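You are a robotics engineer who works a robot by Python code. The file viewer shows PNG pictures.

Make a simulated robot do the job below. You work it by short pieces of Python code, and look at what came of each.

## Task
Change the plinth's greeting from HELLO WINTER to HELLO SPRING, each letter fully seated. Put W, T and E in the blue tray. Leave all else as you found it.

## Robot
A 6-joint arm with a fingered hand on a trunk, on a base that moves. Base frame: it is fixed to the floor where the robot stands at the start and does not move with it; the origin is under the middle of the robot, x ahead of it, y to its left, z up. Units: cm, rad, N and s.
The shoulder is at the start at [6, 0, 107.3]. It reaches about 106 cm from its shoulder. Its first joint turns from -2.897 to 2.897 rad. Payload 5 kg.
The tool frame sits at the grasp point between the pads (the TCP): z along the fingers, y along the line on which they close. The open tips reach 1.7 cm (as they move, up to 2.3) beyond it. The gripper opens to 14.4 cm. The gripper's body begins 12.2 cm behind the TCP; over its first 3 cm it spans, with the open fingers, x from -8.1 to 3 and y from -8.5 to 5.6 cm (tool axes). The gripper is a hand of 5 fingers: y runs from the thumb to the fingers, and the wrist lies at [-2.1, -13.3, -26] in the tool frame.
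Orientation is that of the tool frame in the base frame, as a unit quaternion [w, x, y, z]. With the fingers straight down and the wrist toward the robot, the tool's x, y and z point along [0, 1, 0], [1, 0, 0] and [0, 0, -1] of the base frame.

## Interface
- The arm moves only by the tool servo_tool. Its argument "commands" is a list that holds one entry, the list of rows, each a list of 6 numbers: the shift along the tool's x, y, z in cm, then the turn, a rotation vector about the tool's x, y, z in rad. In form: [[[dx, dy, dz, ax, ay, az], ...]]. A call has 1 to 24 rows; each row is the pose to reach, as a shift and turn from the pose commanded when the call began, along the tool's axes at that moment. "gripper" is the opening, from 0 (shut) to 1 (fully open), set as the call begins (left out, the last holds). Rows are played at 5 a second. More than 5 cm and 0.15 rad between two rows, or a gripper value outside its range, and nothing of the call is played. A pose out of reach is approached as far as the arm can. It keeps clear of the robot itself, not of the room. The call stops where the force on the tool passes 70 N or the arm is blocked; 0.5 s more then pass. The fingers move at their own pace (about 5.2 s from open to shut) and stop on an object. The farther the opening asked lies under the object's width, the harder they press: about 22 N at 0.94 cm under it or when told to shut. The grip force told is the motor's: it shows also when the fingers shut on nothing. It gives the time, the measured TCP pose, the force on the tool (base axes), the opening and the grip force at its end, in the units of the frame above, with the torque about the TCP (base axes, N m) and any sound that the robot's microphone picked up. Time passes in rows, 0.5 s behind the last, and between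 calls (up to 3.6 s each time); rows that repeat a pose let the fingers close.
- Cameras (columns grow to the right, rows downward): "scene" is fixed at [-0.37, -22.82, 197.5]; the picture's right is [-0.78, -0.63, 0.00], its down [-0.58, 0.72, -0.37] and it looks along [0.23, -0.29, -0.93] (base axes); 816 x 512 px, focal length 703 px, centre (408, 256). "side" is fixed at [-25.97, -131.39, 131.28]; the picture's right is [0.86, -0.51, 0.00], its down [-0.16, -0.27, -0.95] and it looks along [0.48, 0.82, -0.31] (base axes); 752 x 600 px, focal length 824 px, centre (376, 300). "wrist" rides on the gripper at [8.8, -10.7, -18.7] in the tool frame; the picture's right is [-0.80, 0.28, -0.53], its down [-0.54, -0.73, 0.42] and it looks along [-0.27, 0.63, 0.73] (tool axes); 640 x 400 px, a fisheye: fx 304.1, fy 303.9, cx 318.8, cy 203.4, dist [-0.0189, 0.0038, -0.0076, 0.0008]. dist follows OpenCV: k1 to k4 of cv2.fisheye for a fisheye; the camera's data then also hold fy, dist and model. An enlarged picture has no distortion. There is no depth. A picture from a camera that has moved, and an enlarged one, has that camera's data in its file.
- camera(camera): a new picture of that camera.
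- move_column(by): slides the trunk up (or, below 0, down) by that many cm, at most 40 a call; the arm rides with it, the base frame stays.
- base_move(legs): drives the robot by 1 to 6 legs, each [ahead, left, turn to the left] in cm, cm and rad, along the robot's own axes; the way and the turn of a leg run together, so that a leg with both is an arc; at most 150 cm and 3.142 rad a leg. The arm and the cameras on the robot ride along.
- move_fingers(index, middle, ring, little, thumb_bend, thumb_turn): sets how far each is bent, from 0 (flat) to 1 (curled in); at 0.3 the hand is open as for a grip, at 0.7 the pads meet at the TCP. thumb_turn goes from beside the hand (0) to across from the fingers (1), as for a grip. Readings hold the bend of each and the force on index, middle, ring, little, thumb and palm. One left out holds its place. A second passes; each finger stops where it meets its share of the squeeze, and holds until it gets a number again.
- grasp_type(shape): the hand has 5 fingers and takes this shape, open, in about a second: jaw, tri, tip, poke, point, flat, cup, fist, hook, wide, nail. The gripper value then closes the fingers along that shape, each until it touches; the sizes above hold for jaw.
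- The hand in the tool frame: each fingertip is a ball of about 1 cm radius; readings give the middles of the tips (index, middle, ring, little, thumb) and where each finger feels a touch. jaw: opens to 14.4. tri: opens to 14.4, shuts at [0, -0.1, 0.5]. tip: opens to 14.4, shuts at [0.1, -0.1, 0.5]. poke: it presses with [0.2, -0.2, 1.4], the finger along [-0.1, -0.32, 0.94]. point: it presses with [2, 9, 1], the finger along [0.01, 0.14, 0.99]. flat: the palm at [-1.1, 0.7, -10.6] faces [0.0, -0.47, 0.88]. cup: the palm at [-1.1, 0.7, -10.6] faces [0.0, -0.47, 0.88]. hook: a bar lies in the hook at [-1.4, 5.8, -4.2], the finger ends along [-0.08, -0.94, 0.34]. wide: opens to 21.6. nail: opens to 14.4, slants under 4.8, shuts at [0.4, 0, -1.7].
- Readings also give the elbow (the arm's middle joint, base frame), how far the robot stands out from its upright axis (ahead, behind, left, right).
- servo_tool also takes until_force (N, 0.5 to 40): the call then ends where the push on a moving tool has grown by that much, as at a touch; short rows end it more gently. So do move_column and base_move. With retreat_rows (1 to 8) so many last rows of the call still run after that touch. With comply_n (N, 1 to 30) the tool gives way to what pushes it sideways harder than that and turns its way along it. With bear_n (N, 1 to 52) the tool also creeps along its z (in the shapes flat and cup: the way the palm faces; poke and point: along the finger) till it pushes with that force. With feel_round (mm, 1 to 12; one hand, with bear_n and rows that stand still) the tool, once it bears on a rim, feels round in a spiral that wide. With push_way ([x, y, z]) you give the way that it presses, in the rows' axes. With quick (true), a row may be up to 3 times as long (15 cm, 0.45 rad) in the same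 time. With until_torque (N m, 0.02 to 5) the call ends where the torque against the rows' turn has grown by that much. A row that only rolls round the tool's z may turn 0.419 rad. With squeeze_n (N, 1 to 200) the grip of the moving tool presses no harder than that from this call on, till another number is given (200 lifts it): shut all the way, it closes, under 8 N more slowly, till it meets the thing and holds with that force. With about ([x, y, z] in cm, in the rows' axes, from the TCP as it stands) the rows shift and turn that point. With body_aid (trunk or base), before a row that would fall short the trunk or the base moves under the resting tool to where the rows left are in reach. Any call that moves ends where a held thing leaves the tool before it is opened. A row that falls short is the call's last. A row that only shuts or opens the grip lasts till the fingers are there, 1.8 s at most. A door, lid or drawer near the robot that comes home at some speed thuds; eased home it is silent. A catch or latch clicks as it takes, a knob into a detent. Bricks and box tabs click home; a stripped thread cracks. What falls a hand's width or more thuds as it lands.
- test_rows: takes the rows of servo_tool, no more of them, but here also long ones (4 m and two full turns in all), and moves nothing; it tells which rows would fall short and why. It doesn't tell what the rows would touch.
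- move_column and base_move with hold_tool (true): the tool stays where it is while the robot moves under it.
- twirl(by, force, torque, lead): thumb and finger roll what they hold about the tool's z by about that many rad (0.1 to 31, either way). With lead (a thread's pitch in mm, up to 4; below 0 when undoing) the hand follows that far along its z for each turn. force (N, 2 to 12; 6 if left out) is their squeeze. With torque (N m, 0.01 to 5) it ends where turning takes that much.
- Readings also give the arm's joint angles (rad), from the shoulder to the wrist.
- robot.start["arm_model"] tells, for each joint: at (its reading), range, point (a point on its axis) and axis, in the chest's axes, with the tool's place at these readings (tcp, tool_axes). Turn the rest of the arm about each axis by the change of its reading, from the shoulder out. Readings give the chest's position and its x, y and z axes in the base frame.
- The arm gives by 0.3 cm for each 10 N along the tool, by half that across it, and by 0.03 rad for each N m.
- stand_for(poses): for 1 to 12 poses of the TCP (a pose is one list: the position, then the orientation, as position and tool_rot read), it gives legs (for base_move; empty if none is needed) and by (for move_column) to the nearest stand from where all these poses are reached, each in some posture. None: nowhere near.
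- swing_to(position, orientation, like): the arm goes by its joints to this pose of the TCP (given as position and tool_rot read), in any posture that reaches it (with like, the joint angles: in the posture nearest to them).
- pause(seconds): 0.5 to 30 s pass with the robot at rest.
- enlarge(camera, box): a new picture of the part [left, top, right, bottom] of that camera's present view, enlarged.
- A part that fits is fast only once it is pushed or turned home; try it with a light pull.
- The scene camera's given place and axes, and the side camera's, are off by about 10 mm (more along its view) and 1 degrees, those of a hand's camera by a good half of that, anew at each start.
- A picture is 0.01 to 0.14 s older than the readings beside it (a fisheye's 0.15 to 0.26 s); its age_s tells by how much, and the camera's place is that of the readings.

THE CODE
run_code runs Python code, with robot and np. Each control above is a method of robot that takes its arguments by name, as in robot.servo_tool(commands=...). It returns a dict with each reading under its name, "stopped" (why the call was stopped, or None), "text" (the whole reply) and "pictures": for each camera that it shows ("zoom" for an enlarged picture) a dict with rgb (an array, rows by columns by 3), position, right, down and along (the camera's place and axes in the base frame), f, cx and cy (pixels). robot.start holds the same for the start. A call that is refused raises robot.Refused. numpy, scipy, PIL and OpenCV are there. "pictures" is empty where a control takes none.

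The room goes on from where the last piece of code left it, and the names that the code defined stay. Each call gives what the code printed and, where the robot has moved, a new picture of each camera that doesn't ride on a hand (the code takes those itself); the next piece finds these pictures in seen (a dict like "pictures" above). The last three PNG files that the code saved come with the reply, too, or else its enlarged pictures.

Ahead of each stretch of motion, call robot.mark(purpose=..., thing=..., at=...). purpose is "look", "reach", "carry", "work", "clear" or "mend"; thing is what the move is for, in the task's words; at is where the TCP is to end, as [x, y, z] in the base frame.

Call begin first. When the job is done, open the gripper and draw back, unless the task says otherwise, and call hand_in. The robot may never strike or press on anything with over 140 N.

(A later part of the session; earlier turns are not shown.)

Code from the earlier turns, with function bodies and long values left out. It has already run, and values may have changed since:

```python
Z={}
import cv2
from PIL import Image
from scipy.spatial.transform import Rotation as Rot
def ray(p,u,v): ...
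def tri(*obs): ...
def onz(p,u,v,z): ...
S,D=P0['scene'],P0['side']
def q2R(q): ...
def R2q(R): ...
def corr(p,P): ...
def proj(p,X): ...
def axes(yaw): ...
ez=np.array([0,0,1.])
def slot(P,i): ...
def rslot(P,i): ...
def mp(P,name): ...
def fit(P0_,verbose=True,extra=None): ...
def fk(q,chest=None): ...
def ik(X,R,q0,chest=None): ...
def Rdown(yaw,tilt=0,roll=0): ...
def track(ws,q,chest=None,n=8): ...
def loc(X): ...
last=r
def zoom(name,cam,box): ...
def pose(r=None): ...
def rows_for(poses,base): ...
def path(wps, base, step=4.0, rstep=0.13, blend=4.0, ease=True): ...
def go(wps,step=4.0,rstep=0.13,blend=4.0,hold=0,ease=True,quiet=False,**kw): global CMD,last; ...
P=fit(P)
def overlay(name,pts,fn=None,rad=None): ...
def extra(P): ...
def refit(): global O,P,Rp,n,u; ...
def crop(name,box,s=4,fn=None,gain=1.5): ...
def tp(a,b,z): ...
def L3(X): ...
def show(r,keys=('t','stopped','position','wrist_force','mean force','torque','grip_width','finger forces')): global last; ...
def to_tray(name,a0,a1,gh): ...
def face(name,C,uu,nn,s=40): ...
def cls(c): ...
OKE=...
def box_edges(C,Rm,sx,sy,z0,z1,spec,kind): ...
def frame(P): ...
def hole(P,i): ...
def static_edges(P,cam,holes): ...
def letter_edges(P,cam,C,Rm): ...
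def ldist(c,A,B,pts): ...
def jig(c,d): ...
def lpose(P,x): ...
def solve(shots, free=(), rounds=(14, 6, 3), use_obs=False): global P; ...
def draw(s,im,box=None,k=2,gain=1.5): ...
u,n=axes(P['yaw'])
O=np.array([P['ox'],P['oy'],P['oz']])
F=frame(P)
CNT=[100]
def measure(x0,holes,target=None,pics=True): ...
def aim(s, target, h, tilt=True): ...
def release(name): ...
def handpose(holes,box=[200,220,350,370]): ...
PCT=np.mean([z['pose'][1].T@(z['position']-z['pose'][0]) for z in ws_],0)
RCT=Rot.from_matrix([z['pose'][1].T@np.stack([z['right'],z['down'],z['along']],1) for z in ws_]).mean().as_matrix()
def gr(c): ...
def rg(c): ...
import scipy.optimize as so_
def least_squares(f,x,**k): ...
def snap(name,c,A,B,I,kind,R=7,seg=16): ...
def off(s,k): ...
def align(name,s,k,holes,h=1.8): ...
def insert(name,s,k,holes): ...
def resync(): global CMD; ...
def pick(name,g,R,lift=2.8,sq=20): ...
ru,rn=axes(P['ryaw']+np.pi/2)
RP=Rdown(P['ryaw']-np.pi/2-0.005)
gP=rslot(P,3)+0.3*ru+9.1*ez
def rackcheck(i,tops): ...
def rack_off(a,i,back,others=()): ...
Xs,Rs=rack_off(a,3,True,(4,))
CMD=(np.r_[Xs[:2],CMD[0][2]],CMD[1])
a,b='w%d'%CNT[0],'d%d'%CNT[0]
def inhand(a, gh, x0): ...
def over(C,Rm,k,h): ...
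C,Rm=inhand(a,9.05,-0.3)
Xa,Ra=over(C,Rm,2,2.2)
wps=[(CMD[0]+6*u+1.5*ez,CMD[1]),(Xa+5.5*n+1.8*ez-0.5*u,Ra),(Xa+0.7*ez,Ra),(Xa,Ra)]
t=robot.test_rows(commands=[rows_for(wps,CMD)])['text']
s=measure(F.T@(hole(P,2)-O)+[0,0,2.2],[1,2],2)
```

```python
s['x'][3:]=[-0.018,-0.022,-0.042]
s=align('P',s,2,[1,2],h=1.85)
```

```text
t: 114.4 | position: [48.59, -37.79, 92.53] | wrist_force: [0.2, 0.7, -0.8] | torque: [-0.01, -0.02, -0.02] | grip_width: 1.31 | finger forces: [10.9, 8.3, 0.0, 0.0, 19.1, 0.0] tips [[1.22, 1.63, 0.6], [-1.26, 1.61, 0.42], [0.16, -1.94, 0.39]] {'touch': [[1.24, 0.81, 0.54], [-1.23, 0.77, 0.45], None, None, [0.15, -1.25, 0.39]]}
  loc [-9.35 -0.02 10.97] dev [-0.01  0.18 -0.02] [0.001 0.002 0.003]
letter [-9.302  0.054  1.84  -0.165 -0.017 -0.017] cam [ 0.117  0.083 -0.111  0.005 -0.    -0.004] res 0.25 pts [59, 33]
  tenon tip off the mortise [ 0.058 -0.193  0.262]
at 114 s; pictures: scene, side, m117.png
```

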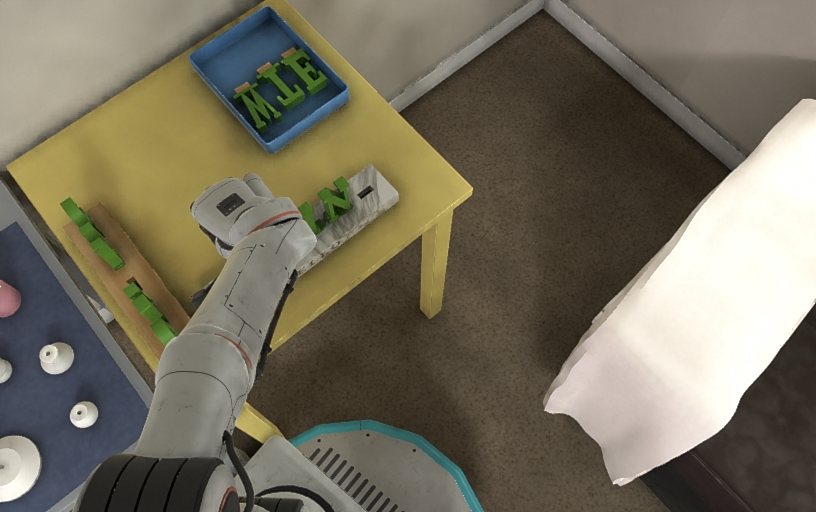

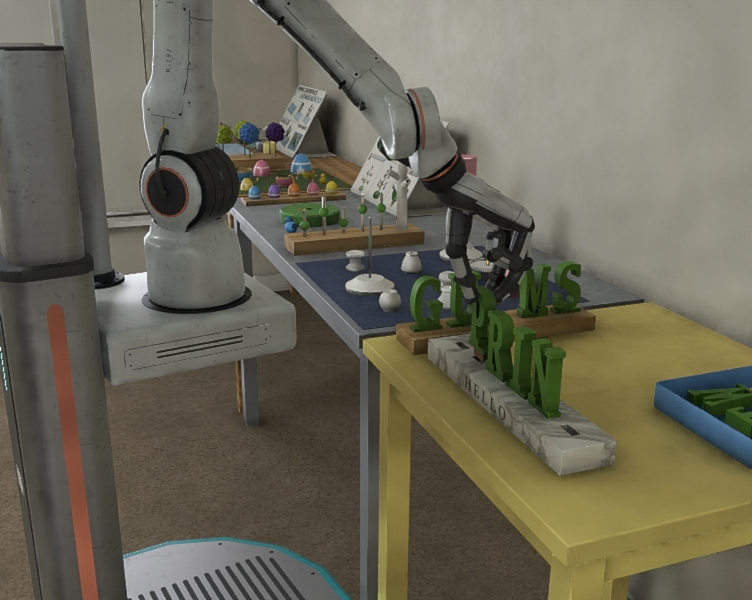

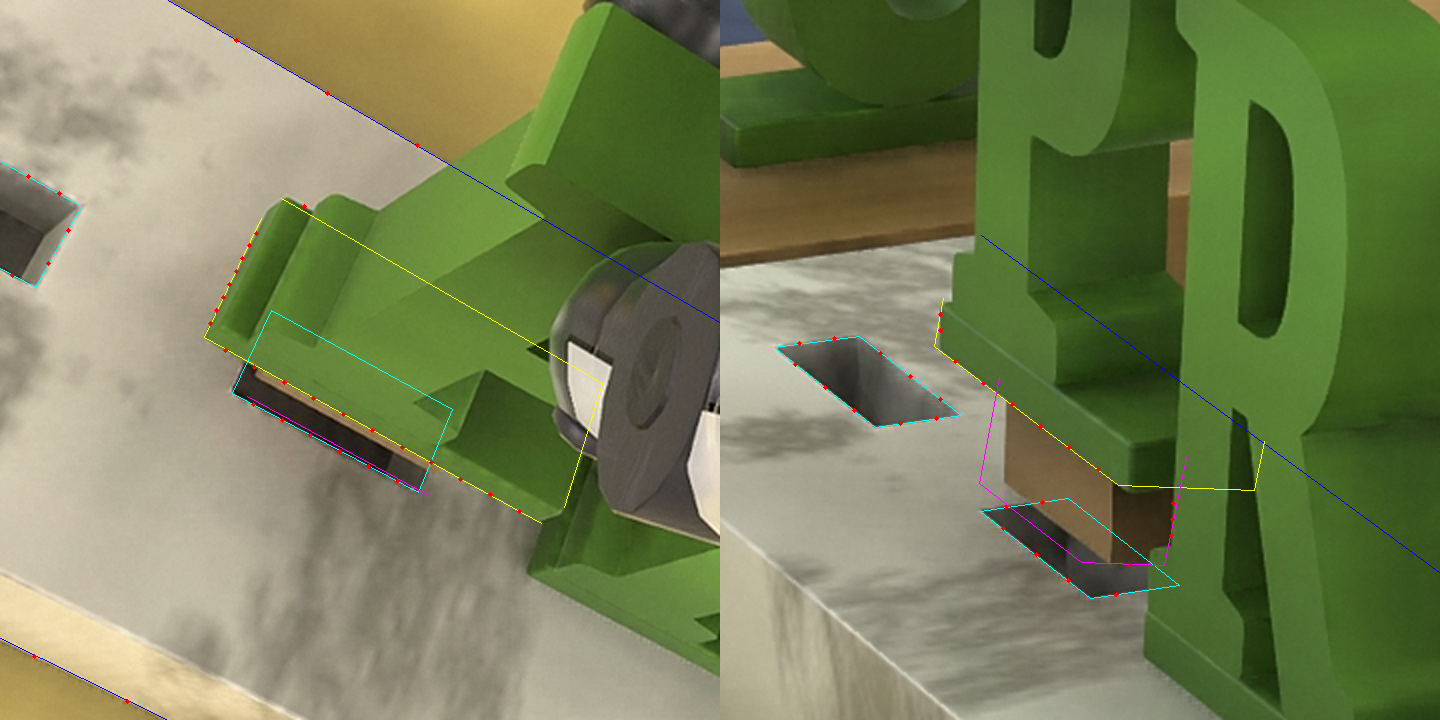

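```python
def manual(s,k,obs):
    a,b=s['ims'];t=dict(ims=[a],holes=s['holes']);solve([t],rounds=(14,8,4,3));cs={a:t['draw'][a][0],b:corr(Z[b],P)}
    def pt(x,nm):
        C,Rm=lpose(P,x);l,w,h=(P['tl'],P['tw'],P['th']) if nm[0]=='t' else (P['fl'],P['ft'],0)
        return C+Rm@[l/2*(1 if nm[2]=='R' else -1),w/2*(1 if nm[1]=='B' else -1),-h]
    f=lambda x:np.concatenate([proj(cs[im],pt(x,nm))-uv for im,o in zip((a,b),obs) for nm,uv in o.items()]+[x[3:]/[.015,.015,.03]])
    so=so_.least_squares(f,s['x0']);s['x']=so.x;print(so.x.round(3),so.fun.round(1),'tip off',off(s,k).round(3))
manual(s,2,[{'tFL':(247,289),'tFR':(338,337),'fFL':(222,269),'fFR':(390,360.5)},{'tFL':(338.3,361.3),'tFR':(391,400),'fFL':(305,294),'fFR':(400.5,366)}])
OKE['tenon']=lambda a,b: rg(a)>0.06 and rg(a)-rg(b)>0.045
t=dict(ims=s['ims'],holes=[1,2],x0=s['x'].copy());solve([t],rounds=(5,4,3));print(t['x'].round(3),off(t,2).round(3),t['d'].round(3))
a,b=s['ims'];Image.fromarray(np.hstack([draw(t,a,(120,100,480,460),2),draw(t,b,(196,120,556,480),2)])).save('m.png')
```

```text
[-9.27   0.139  1.932  0.012 -0.009 -0.001] [ 1.6 -1.   0.5 -0.8  1.  -0.3  0.8 -1.5 -1.9 -0.5 -1.7  1.3 -0.3  1.1
 -1.   0.1  0.8 -0.6 -0. ] tip off [0.079 0.175 0.332]
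[-9.107  0.082  1.986  0.009 -0.01  -0.003] [0.243 0.113 0.386] [ 0.096 -0.009 -0.119  0.     0.    -0.005]
at 114 s; pictures: m.png
```

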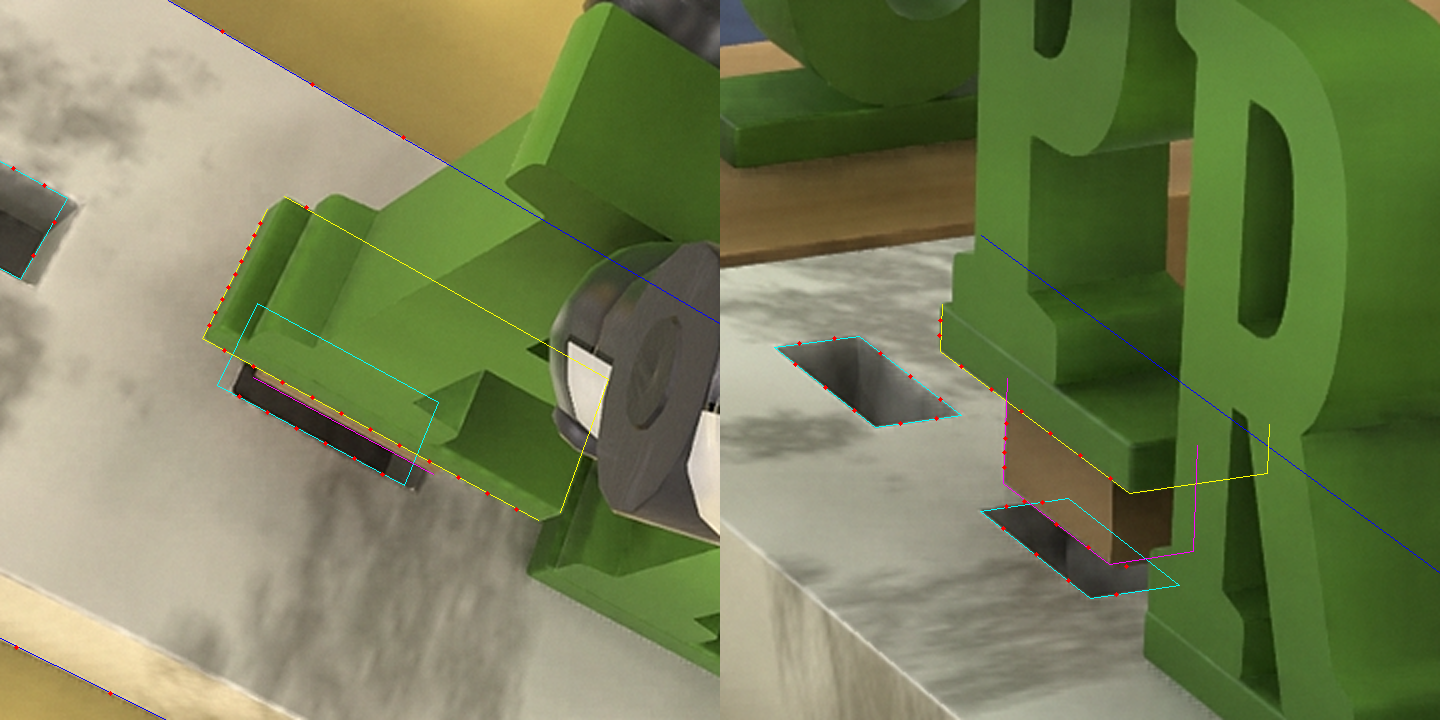

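```python
def measure(x0,holes,target=None,pics=True):
    CNT[0]+=1;a,b='w%d'%CNT[0],'d%d'%CNT[0];x0=np.r_[x0,np.zeros(6-len(x0))]
    zoom(a,'wrist',[200,220,350,370])
    q=proj(corr(D,P),O+F@x0[:3]);zoom(b,'side',[q[0]-63,q[1]-55,q[0]+63,q[1]+45])
    t=dict(ims=[a],holes=holes);solve([t],rounds=(14,8,4));c=t['draw'][a][0]
    x=x0.copy()
    ed=lambda v:box_edges(*lpose(P,np.r_[v[0],v[1],x0[2],0,0,v[2]]),P['fl'],P['ft'],0,P['fh'],['bFL-bFR','bFL-bBL'],'green')
    v=x0[[0,1,5]]
    for R_ in (20,8):
        M=[snap(a,c,*e,R=R_) for e in ed(v)]
        v=so_.least_squares(lambda v:np.concatenate([ldist(c,e[0],e[1],p) for e,p in zip(ed(v),M) if p]+[(v-x0[[0,1,5]])/[1,1,.1]]),v,loss='soft_l1').x
    x[[0,1,5]]=v
    s=dict(ims=[a,b],holes=holes,x0=x,d=t['d']);e=solve([s],rounds=(8,6,4,3))
    print('letter',s['x'].round(3),'cam',s['d'].round(3),'res',round(e,2),'pts',[sum(map(len,s['draw'][k][2])) for k in (a,b)])
    if target: print('  tenon tip off the mortise',off(s,target).round(3))
    if pics: Image.fromarray(np.hstack([draw(s,a,(120,100,480,460),2),draw(s,b,(196,120,556,480),2)])).save('m%d.png'%CNT[0])
    return s
show(robot.pause(seconds=0.5))
s=measure(s['x'][:3],[1,2],2)
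```

```text
t: 114.9 | position: [48.59, -37.76, 92.52] | wrist_force: [0.1, 0.0, 0.1] | mean force: [-0.1, -0.01, -0.49] | torque: [0.01, 0.02, -0.05] | grip_width: 1.3 | finger forces: [10.7, 8.4, 0.0, 0.0, 19.2, 0.0] tips [[1.21, 1.47, 0.52], [-1.26, 1.61, 0.42], [0.16, -1.94, 0.39]] {'touch': [[1.22, 0.76, 0.63], [-1.29, 0.77, 0.54], None, None, [0.08, -1.22, 0.42]]}
letter [-9.3    0.153  1.902  0.009 -0.016  0.   ] cam [ 0.129  0.073 -0.113  0.002  0.     0.   ] res 0.23 pts [61, 37]
  tenon tip off the mortise [0.06  0.184 0.302]
at 115 s; pictures: scene, side, m118.png
```

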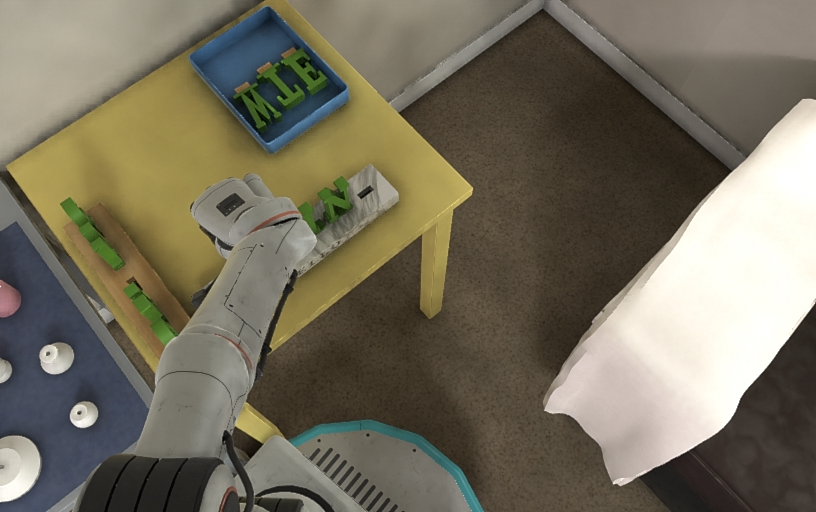

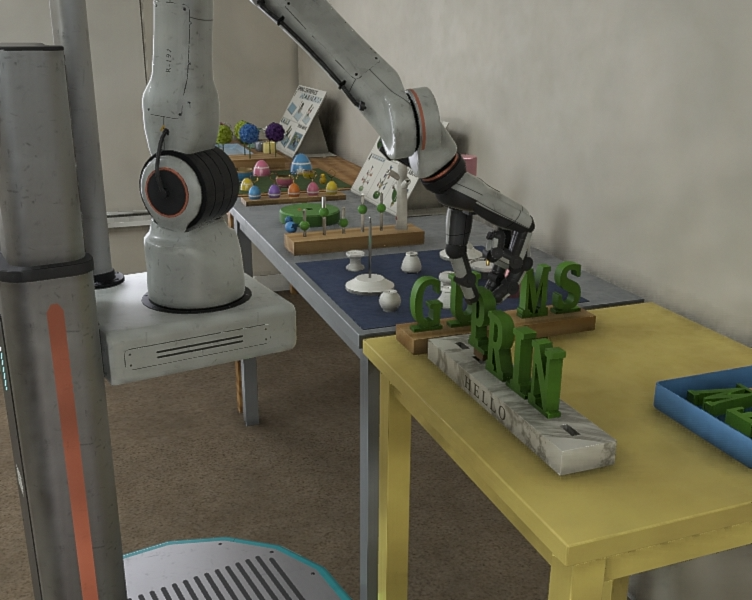

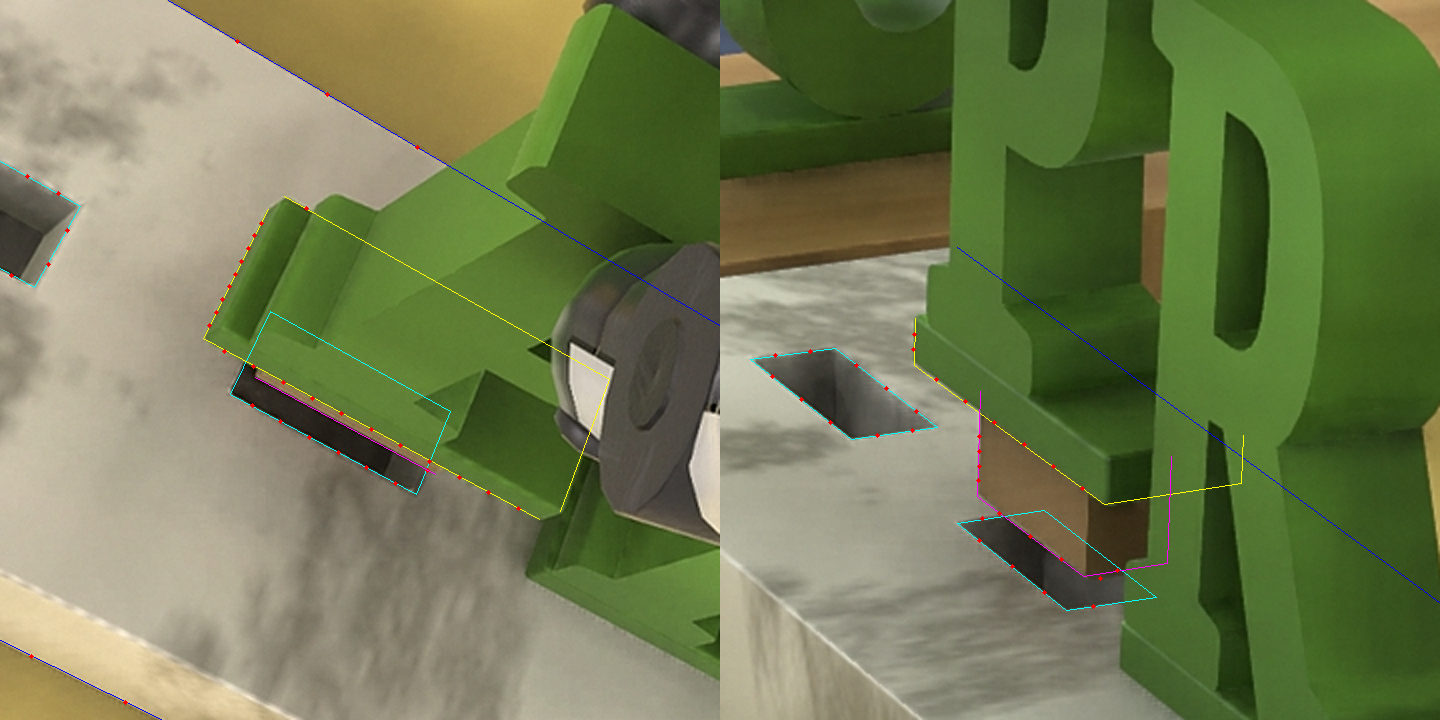

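```python
def damp(s,k,gu=0.8,gn=0.55,keep=(0,0,1)):
    o=off(s,k);t=dict(s);x=s['x'].copy();x[3:]*=keep;t['x']=x
    f=lambda e,g,m:np.sign(e)*max(abs(e)*g,abs(e)-m)
    o2=off(t,k);x[0]+=f(o[0],gu,0.06)-o2[0];x[1]+=f(o[1],gn,0.16)-o2[1];return t
s=insert('P',damp(s,2),2,[1])
```

```text
t: 117.7 | stopped: stopped in row 10: the force on the tool changed by as much as was asked; the commanded pose now lies on the row's line, as far along as the tool got | position: [48.6, -37.93, 90.7] | wrist_force: [0.0, 0.1, 0.8] | torque: [0.01, 0.04, -0.01] | grip_width: 1.28 | finger forces: [10.8, 8.6, 0.0, 0.0, 19.5, 0.0] tips [[1.22, 1.58, 0.65], [-1.35, 1.58, 0.61], [-0.03, -2.0, 0.4]] {'touch': [[1.16, 0.86, 0.6], [-1.26, 0.84, 0.54], None, None, [-0.01, -1.21, 0.43]], 'stopped in row 10': "the force on the tool changed by as much as was asked; the commanded pose now lies on the row's line, as far along as the tool got"}
  loc [-9.22  0.01  9.14] dev [0. 0. 0.] [0. 0. 0.]
letter [-9.369  0.008  0.046 -0.009 -0.002  0.006] cam [ 0.128 -0.002 -0.061  0.    -0.001  0.   ] res 0.17 pts [59, 25]
  tenon tip off the mortise [-0.032  0.01  -1.554]
at 118 s; pictures: scene, side, m119.png
```

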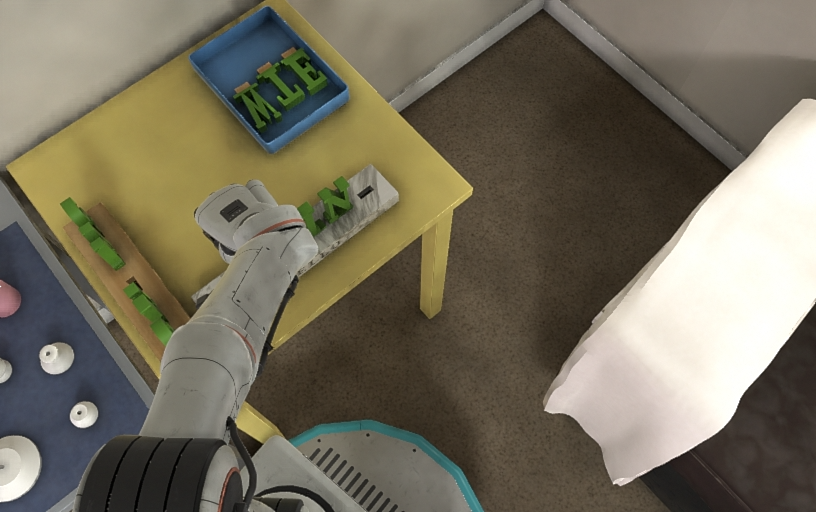

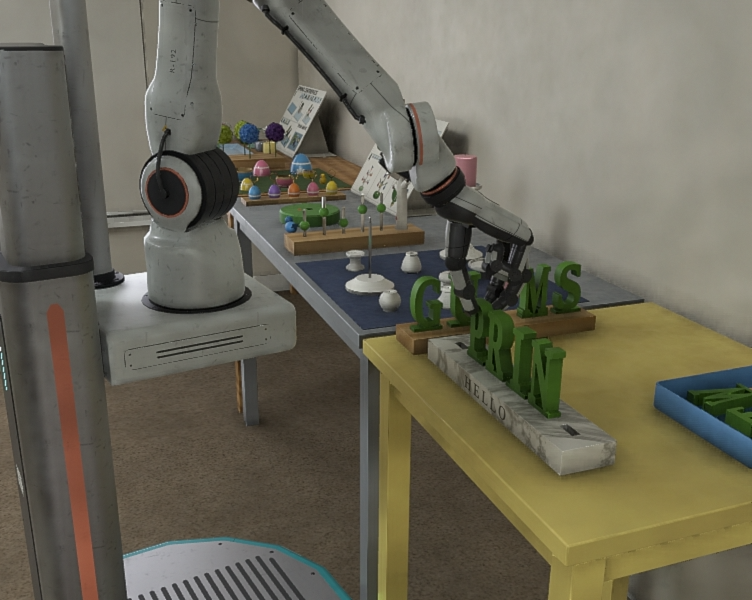

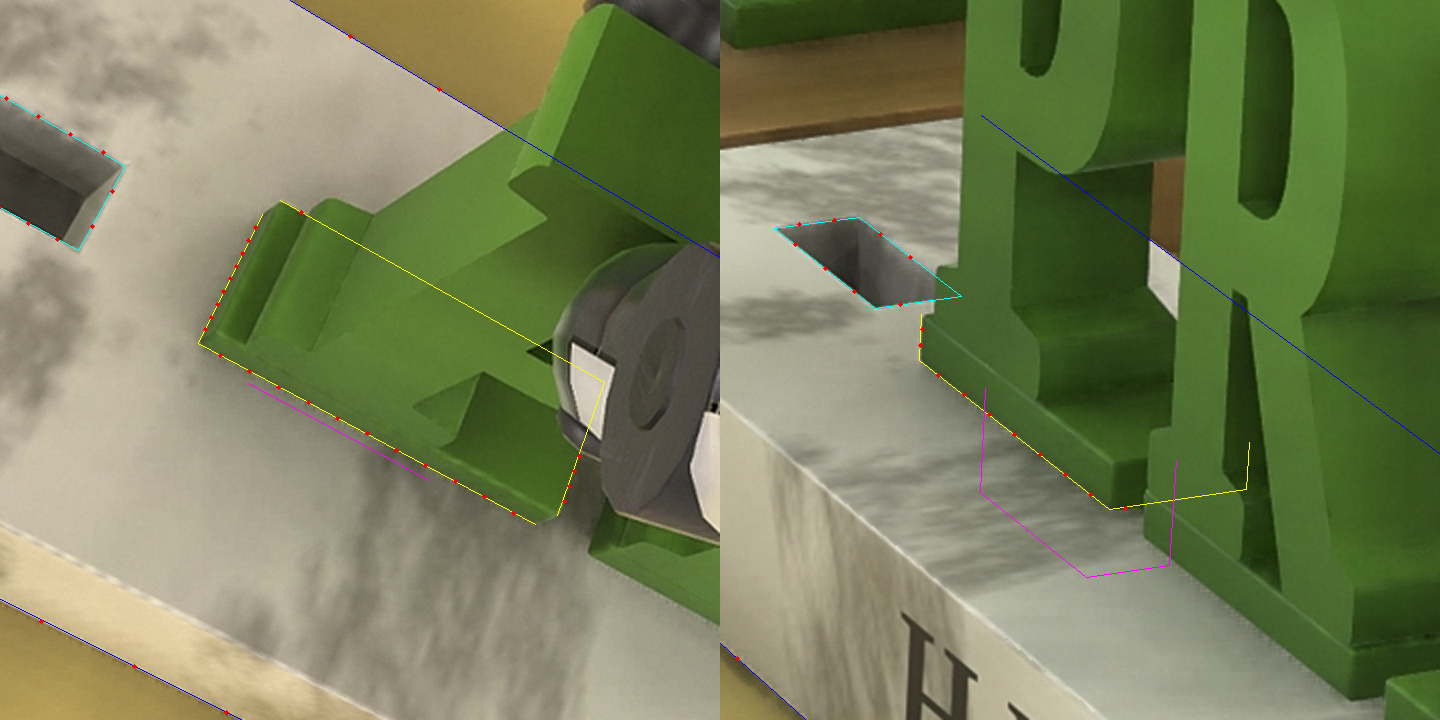

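```python
RS=Rdown(P['ryaw']+np.pi/2-0.008)
gS=rslot(P,5)+0.15*ru+9.1*ez
X=CMD[0].copy();X[2]=O[2]+13.5
wps=[(X,CMD[1]),(gS+6*ez,RS),(gS+3*ez,RS)]
t=robot.test_rows(commands=[rows_for(path(wps,CMD),CMD)])['text'];print(t[:60]);assert 'every row' in t
release('P');resync()
robot.mark(purpose='reach',thing='letter S',at=L3(gS))
r=go(wps,hold=2);print(r['joint angles'])
resync();print(CMD[0]-gS)
a,b=rackcheck(5,[(1.95,9.0)])
Xs,Rs=rack_off(a,5,False,(4,))
```

```text
every row is in reach
fingertips at the last pose, as now be
t: 119.5 | position: [48.56, -37.88, 90.66] | wrist_force: [0.5, -0.7, 0.5] | mean force: [0.04, -0.2, 0.26] | torque: [-0.01, 0.01, -0.05] | grip_width: 4.16 | finger forces: [0.0, 0.1, 0.0, 0.1, 0.1, 0.0] tips [[1.28, 3.18, 0.6], [-1.25, 3.2, 0.58], [0.1, -3.21, 0.37]] {}
  loc [-9.26 -0.04  9.1 ] dev [-0.04  0.05 -0.04] [-0.002 -0.001 -0.   ]
t: 123.8 | position: [77.87, -25.34, 93.0] | wrist_force: [-0.2, -0.2, 0.0] | mean force: [-0.19, -0.07, -0.54] | torque: [-0.01, 0.01, 0.02] | grip_width: 4.16 | finger forces: [0.0, 0.1, 0.1, 0.1, 0.0, 0.0] tips [[1.28, 3.18, 0.6], [-1.25, 3.2, 0.58], [0.1, -3.21, 0.37]] {}
  loc [-26.68  26.66  11.44] dev [-0.12  0.09  0.1 ] [0.    0.002 0.005]
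[0.426, 0.89, 0.0, 0.956, 0.063, 1.803, -2.489]
[-0.07098357  0.08084244  3.12176991]
shift [0.394 0.117 0.003] TCP in letter frame [ 0.49  0.25 12.24] believed [ 0.07  0.07 12.22]
at 124 s; pictures: scene, side, w120.png, d120.png, ro.png
```

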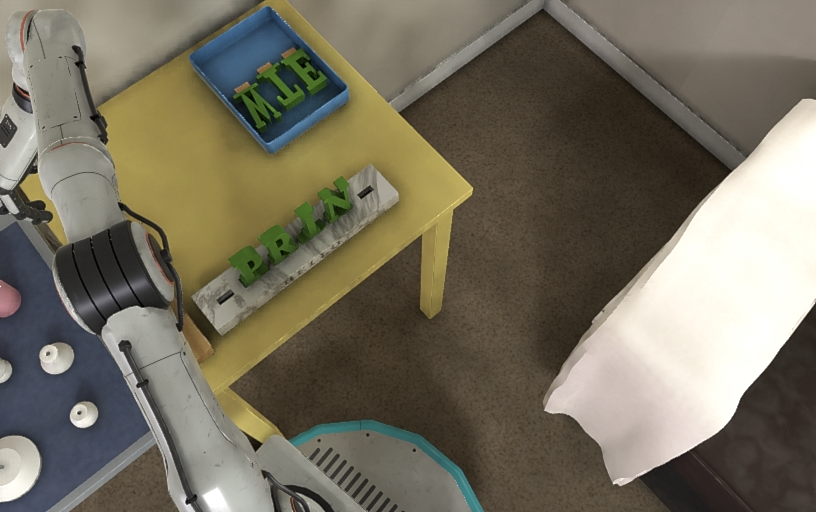

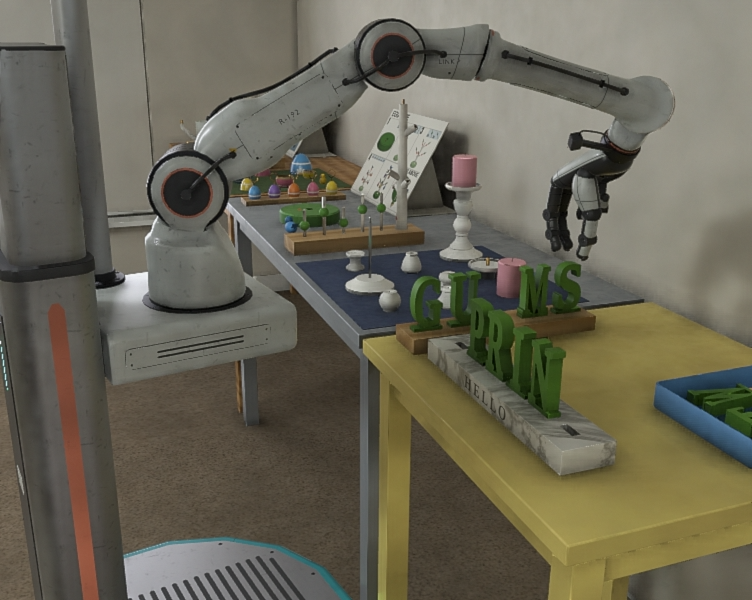

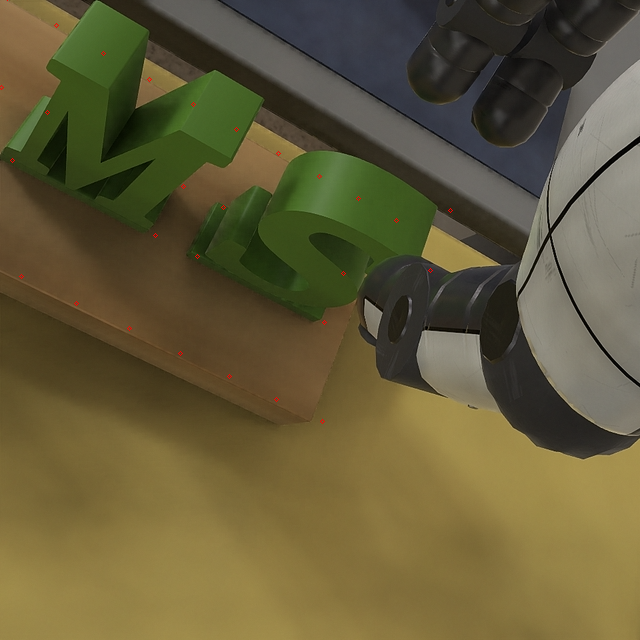

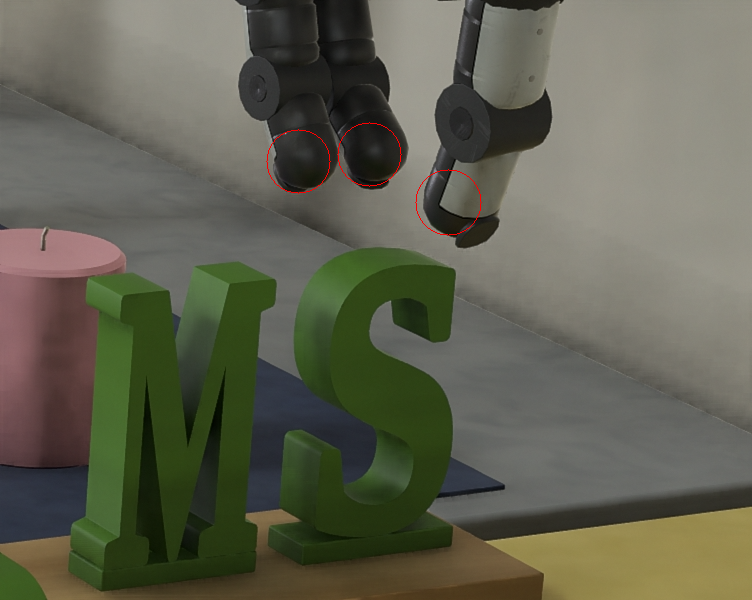

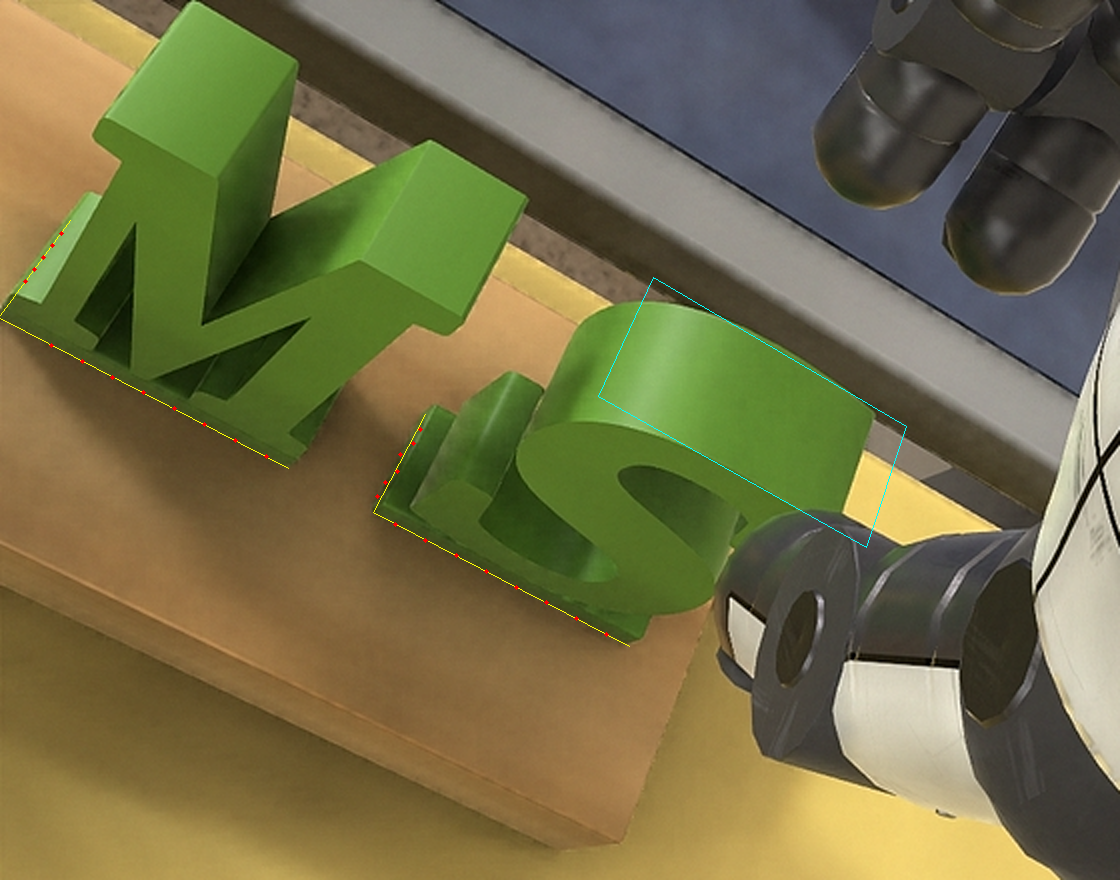

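```python
CMD=(np.r_[Xs[:2],CMD[0][2]+0.03],CMD[1])
r=pick('S',gS+0.05*ru+0.05*rn,RS,lift=3.0)
CNT[0]+=1;a,b='w%d'%CNT[0],'d%d'%CNT[0]
zoom(a,'wrist',[200,220,350,370]);zoom(b,'side',[500,220,626,320])
C,Rm=inhand(a,9.1,0.2)
```

```text
t: 125.1 | position: [77.55, -25.65, 90.05] | wrist_force: [-0.2, 0.3, 0.1] | torque: [0.0, -0.03, -0.02] | grip_width: 3.35 | finger forces: [0.1, 0.0, 0.0, 0.0, 0.0, 0.1] tips [[1.2, 2.8, 0.54], [-1.28, 2.79, 0.55], [-0.01, -2.77, 0.34]] {}
  loc [-26.32  26.4    8.49] dev [-0.5  -0.26  0.15] [-0.001  0.006 -0.005]
t: 126.8 | position: [77.57, -25.64, 90.06] | wrist_force: [0.5, 0.1, 0.0] | mean force: [0.05, 0.07, 0.24] | torque: [0.05, 0.02, -0.01] | grip_width: 1.47 | finger forces: [10.4, 9.7, 0.0, 0.0, 20.0, 0.1] tips [[1.19, 1.65, 0.61], [-1.23, 1.79, 0.47], [0.01, -1.98, 0.39]] {'touch': [[1.21, 0.86, 0.69], [-1.22, 0.9, 0.48], None, None, [-0.02, -1.09, 0.46]]}
  loc [-26.33  26.42   8.5 ] dev [-0.48 -0.25  0.16] [-0.002  0.004 -0.005]
t: 128.7 | position: [77.62, -25.73, 92.74] | wrist_force: [-0.4, 0.0, -0.7] | torque: [0.02, 0.0, 0.0] | grip_width: 1.47 | finger forces: [10.5, 9.5, 0.1, 0.1, 20.0, 0.0] tips [[1.19, 1.65, 0.61], [-1.23, 1.79, 0.47], [0.01, -1.98, 0.39]] {'touch': [[1.17, 0.87, 0.56], [-1.2, 0.88, 0.46], None, None, [0.0, -1.08, 0.41]]}
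  loc [-26.25  26.48  11.18] dev [-0.43 -0.34 -0.16] [ 0.     0.004 -0.005]
in hand [ 0.101 -0.121  0.009] top 0.2 -0.14 [11, 9]
at 129 s; pictures: scene, side, 188_zoom.png, 189_zoom.png
```

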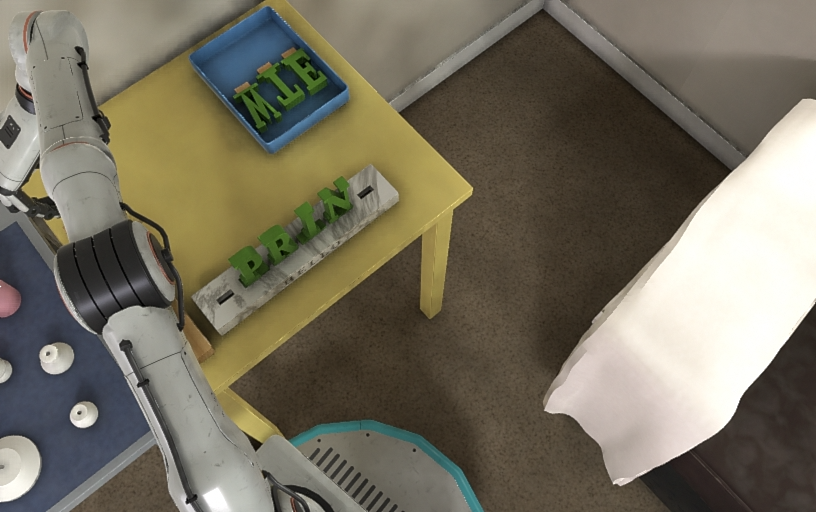

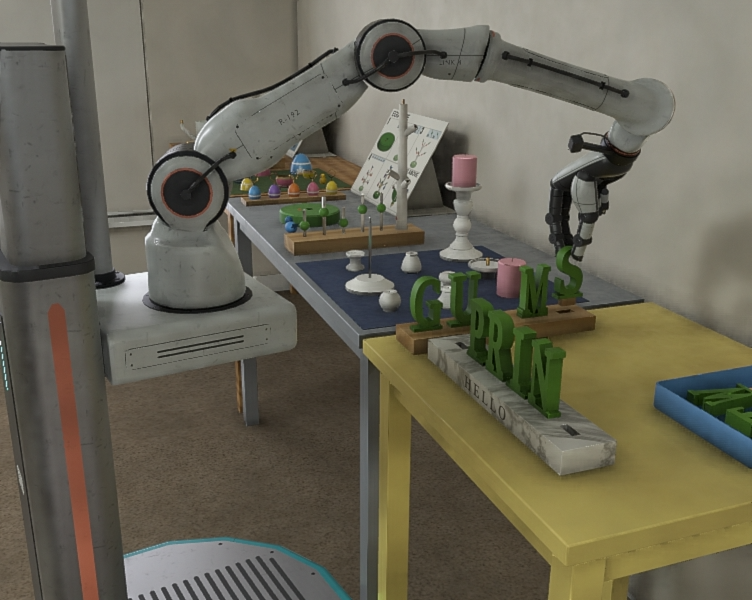

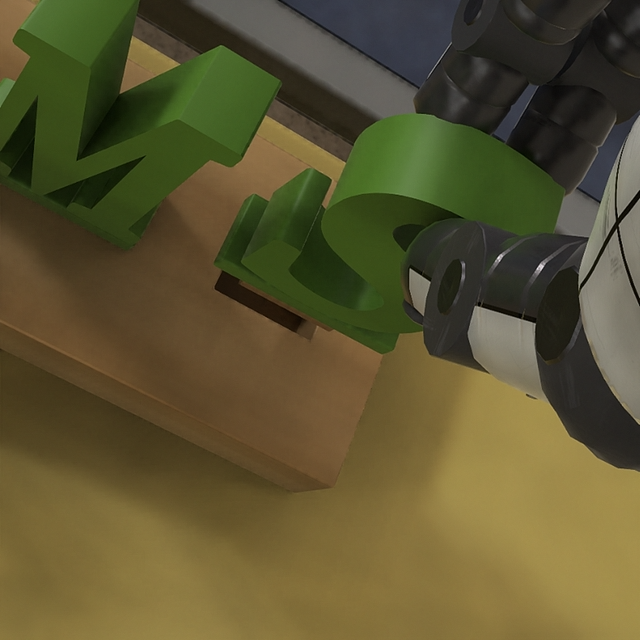

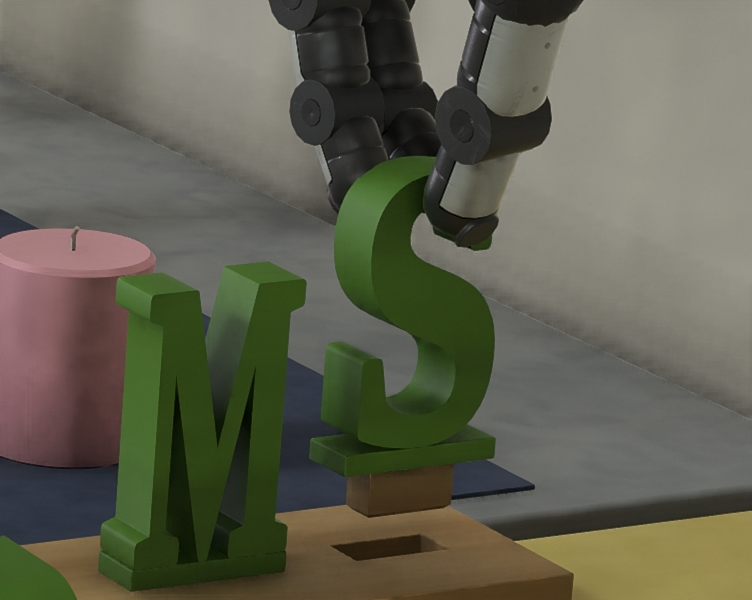

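```python
resync();Xa,Ra=over(C,Rm,1,2.1);Xa=Xa+0.08*n;print(loc(Xa),Rot.from_matrix(Rdown(P['yaw']).T@Ra).as_rotvec().round(3))
wps=[(CMD[0]+8*u+1.7*ez,CMD[1]),(Xa+5.5*n+1.8*ez-0.4*u,Ra),(Xa+0.7*ez,Ra),(Xa,Ra)]
t=robot.test_rows(commands=[rows_for(wps+[(Xa-2.3*ez,Ra)],CMD)])['text'];print(t[:60]);assert 'every row' in t
robot.mark(purpose='carry',thing='letter S',at=L3(Xa-2.1*ez))
r=go(wps,step=2.6,rstep=0.14,blend=2.9,hold=3)
s=measure(F.T@(hole(P,1)-O)+[0,0,2.1],[1],1)
```

```text
[-15.38   0.08  11.2 ] [0.002 0.012 0.009]
every row is in reach
fingertips at the last pose, as now be
t: 133.7 | position: [49.95, -31.7, 92.63] | wrist_force: [-0.1, 0.3, -1.5] | mean force: [-0.08, 0.03, -0.58] | torque: [0.01, 0.04, 0.01] | grip_width: 1.44 | finger forces: [10.2, 9.0, 0.1, 0.0, 19.4, 0.0] tips [[1.19, 1.65, 0.61], [-1.23, 1.79, 0.47], [0.01, -1.98, 0.39]] {'touch': [[1.18, 0.86, 0.59], [-1.28, 0.87, 0.5], None, None, [0.03, -1.09, 0.32]]}
  loc [-15.59   0.26  11.07] dev [ 0.22  0.17 -0.13] [-0.001 -0.    -0.002]
letter [-15.785   0.08    2.195  -0.01    0.006  -0.009] cam [ 0.008 -0.03  -0.011  0.006  0.002  0.001] res 0.26 pts [46, 30]
  tenon tip off the mortise [-0.208  0.08   0.595]
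at 134 s; pictures: scene, side, m122.png
```

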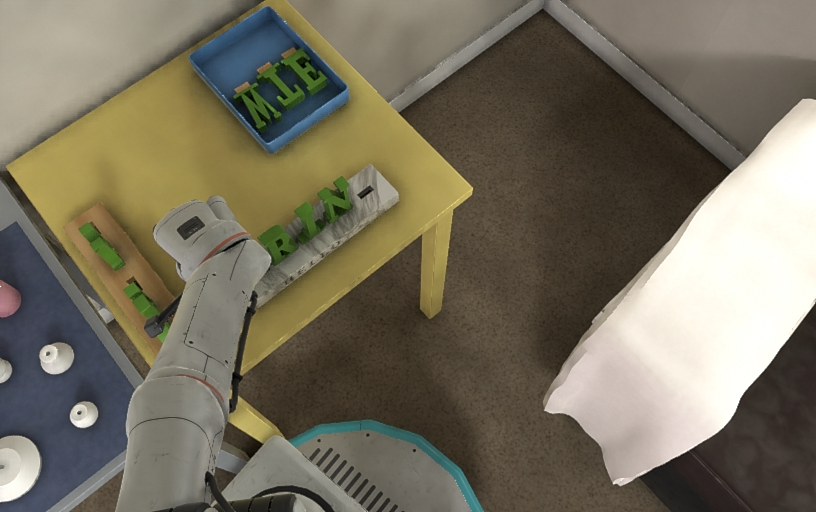

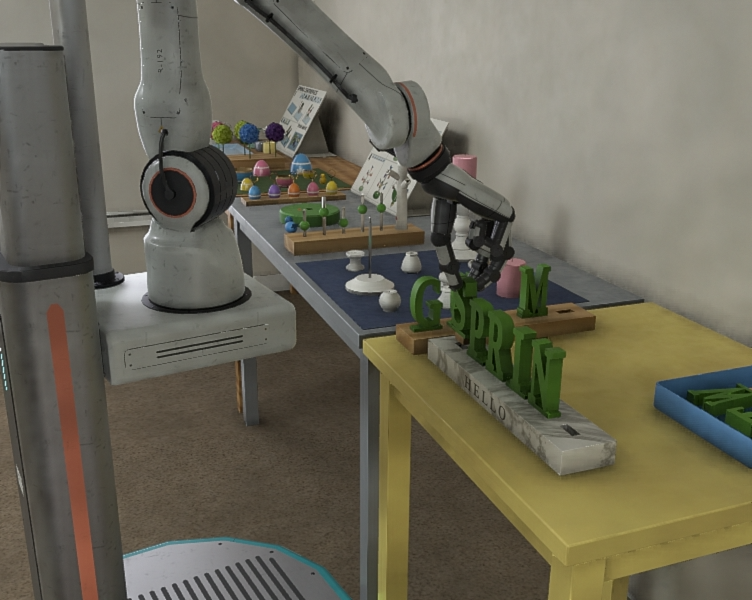

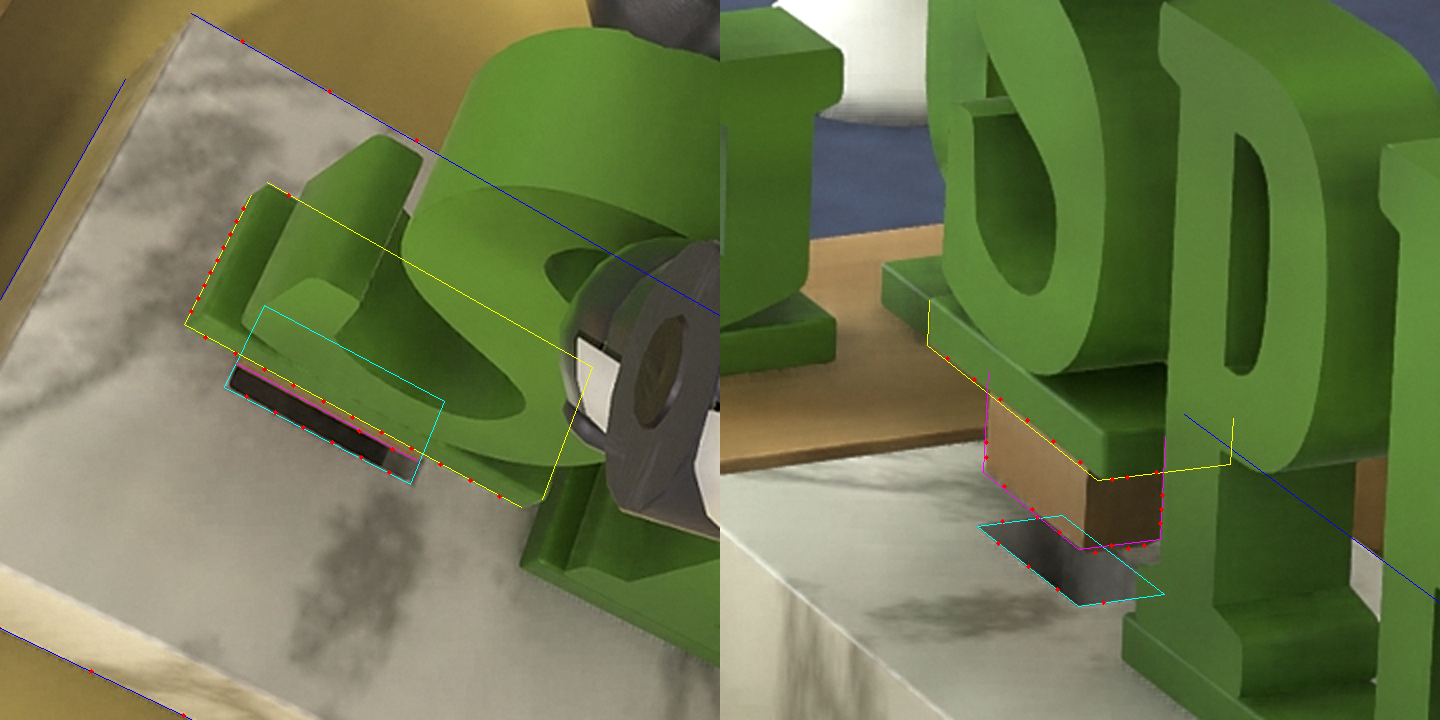

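```python
def big(name,box,k=5,gain=1.7):
    I=np.clip(Z[name]['rgb']*gain,0,255).astype(np.uint8);return cv2.resize(I[box[1]:box[3],box[0]:box[2]],None,fx=k,fy=k,interpolation=cv2.INTER_CUBIC)
a,b=s['ims']
Image.fromarray(big(a,(200,230,400,380))).save('a.png');Image.fromarray(big(b,(280,270,440,440))).save('b.png')
```

```text
at 134 s; pictures: a.png, b.png
```

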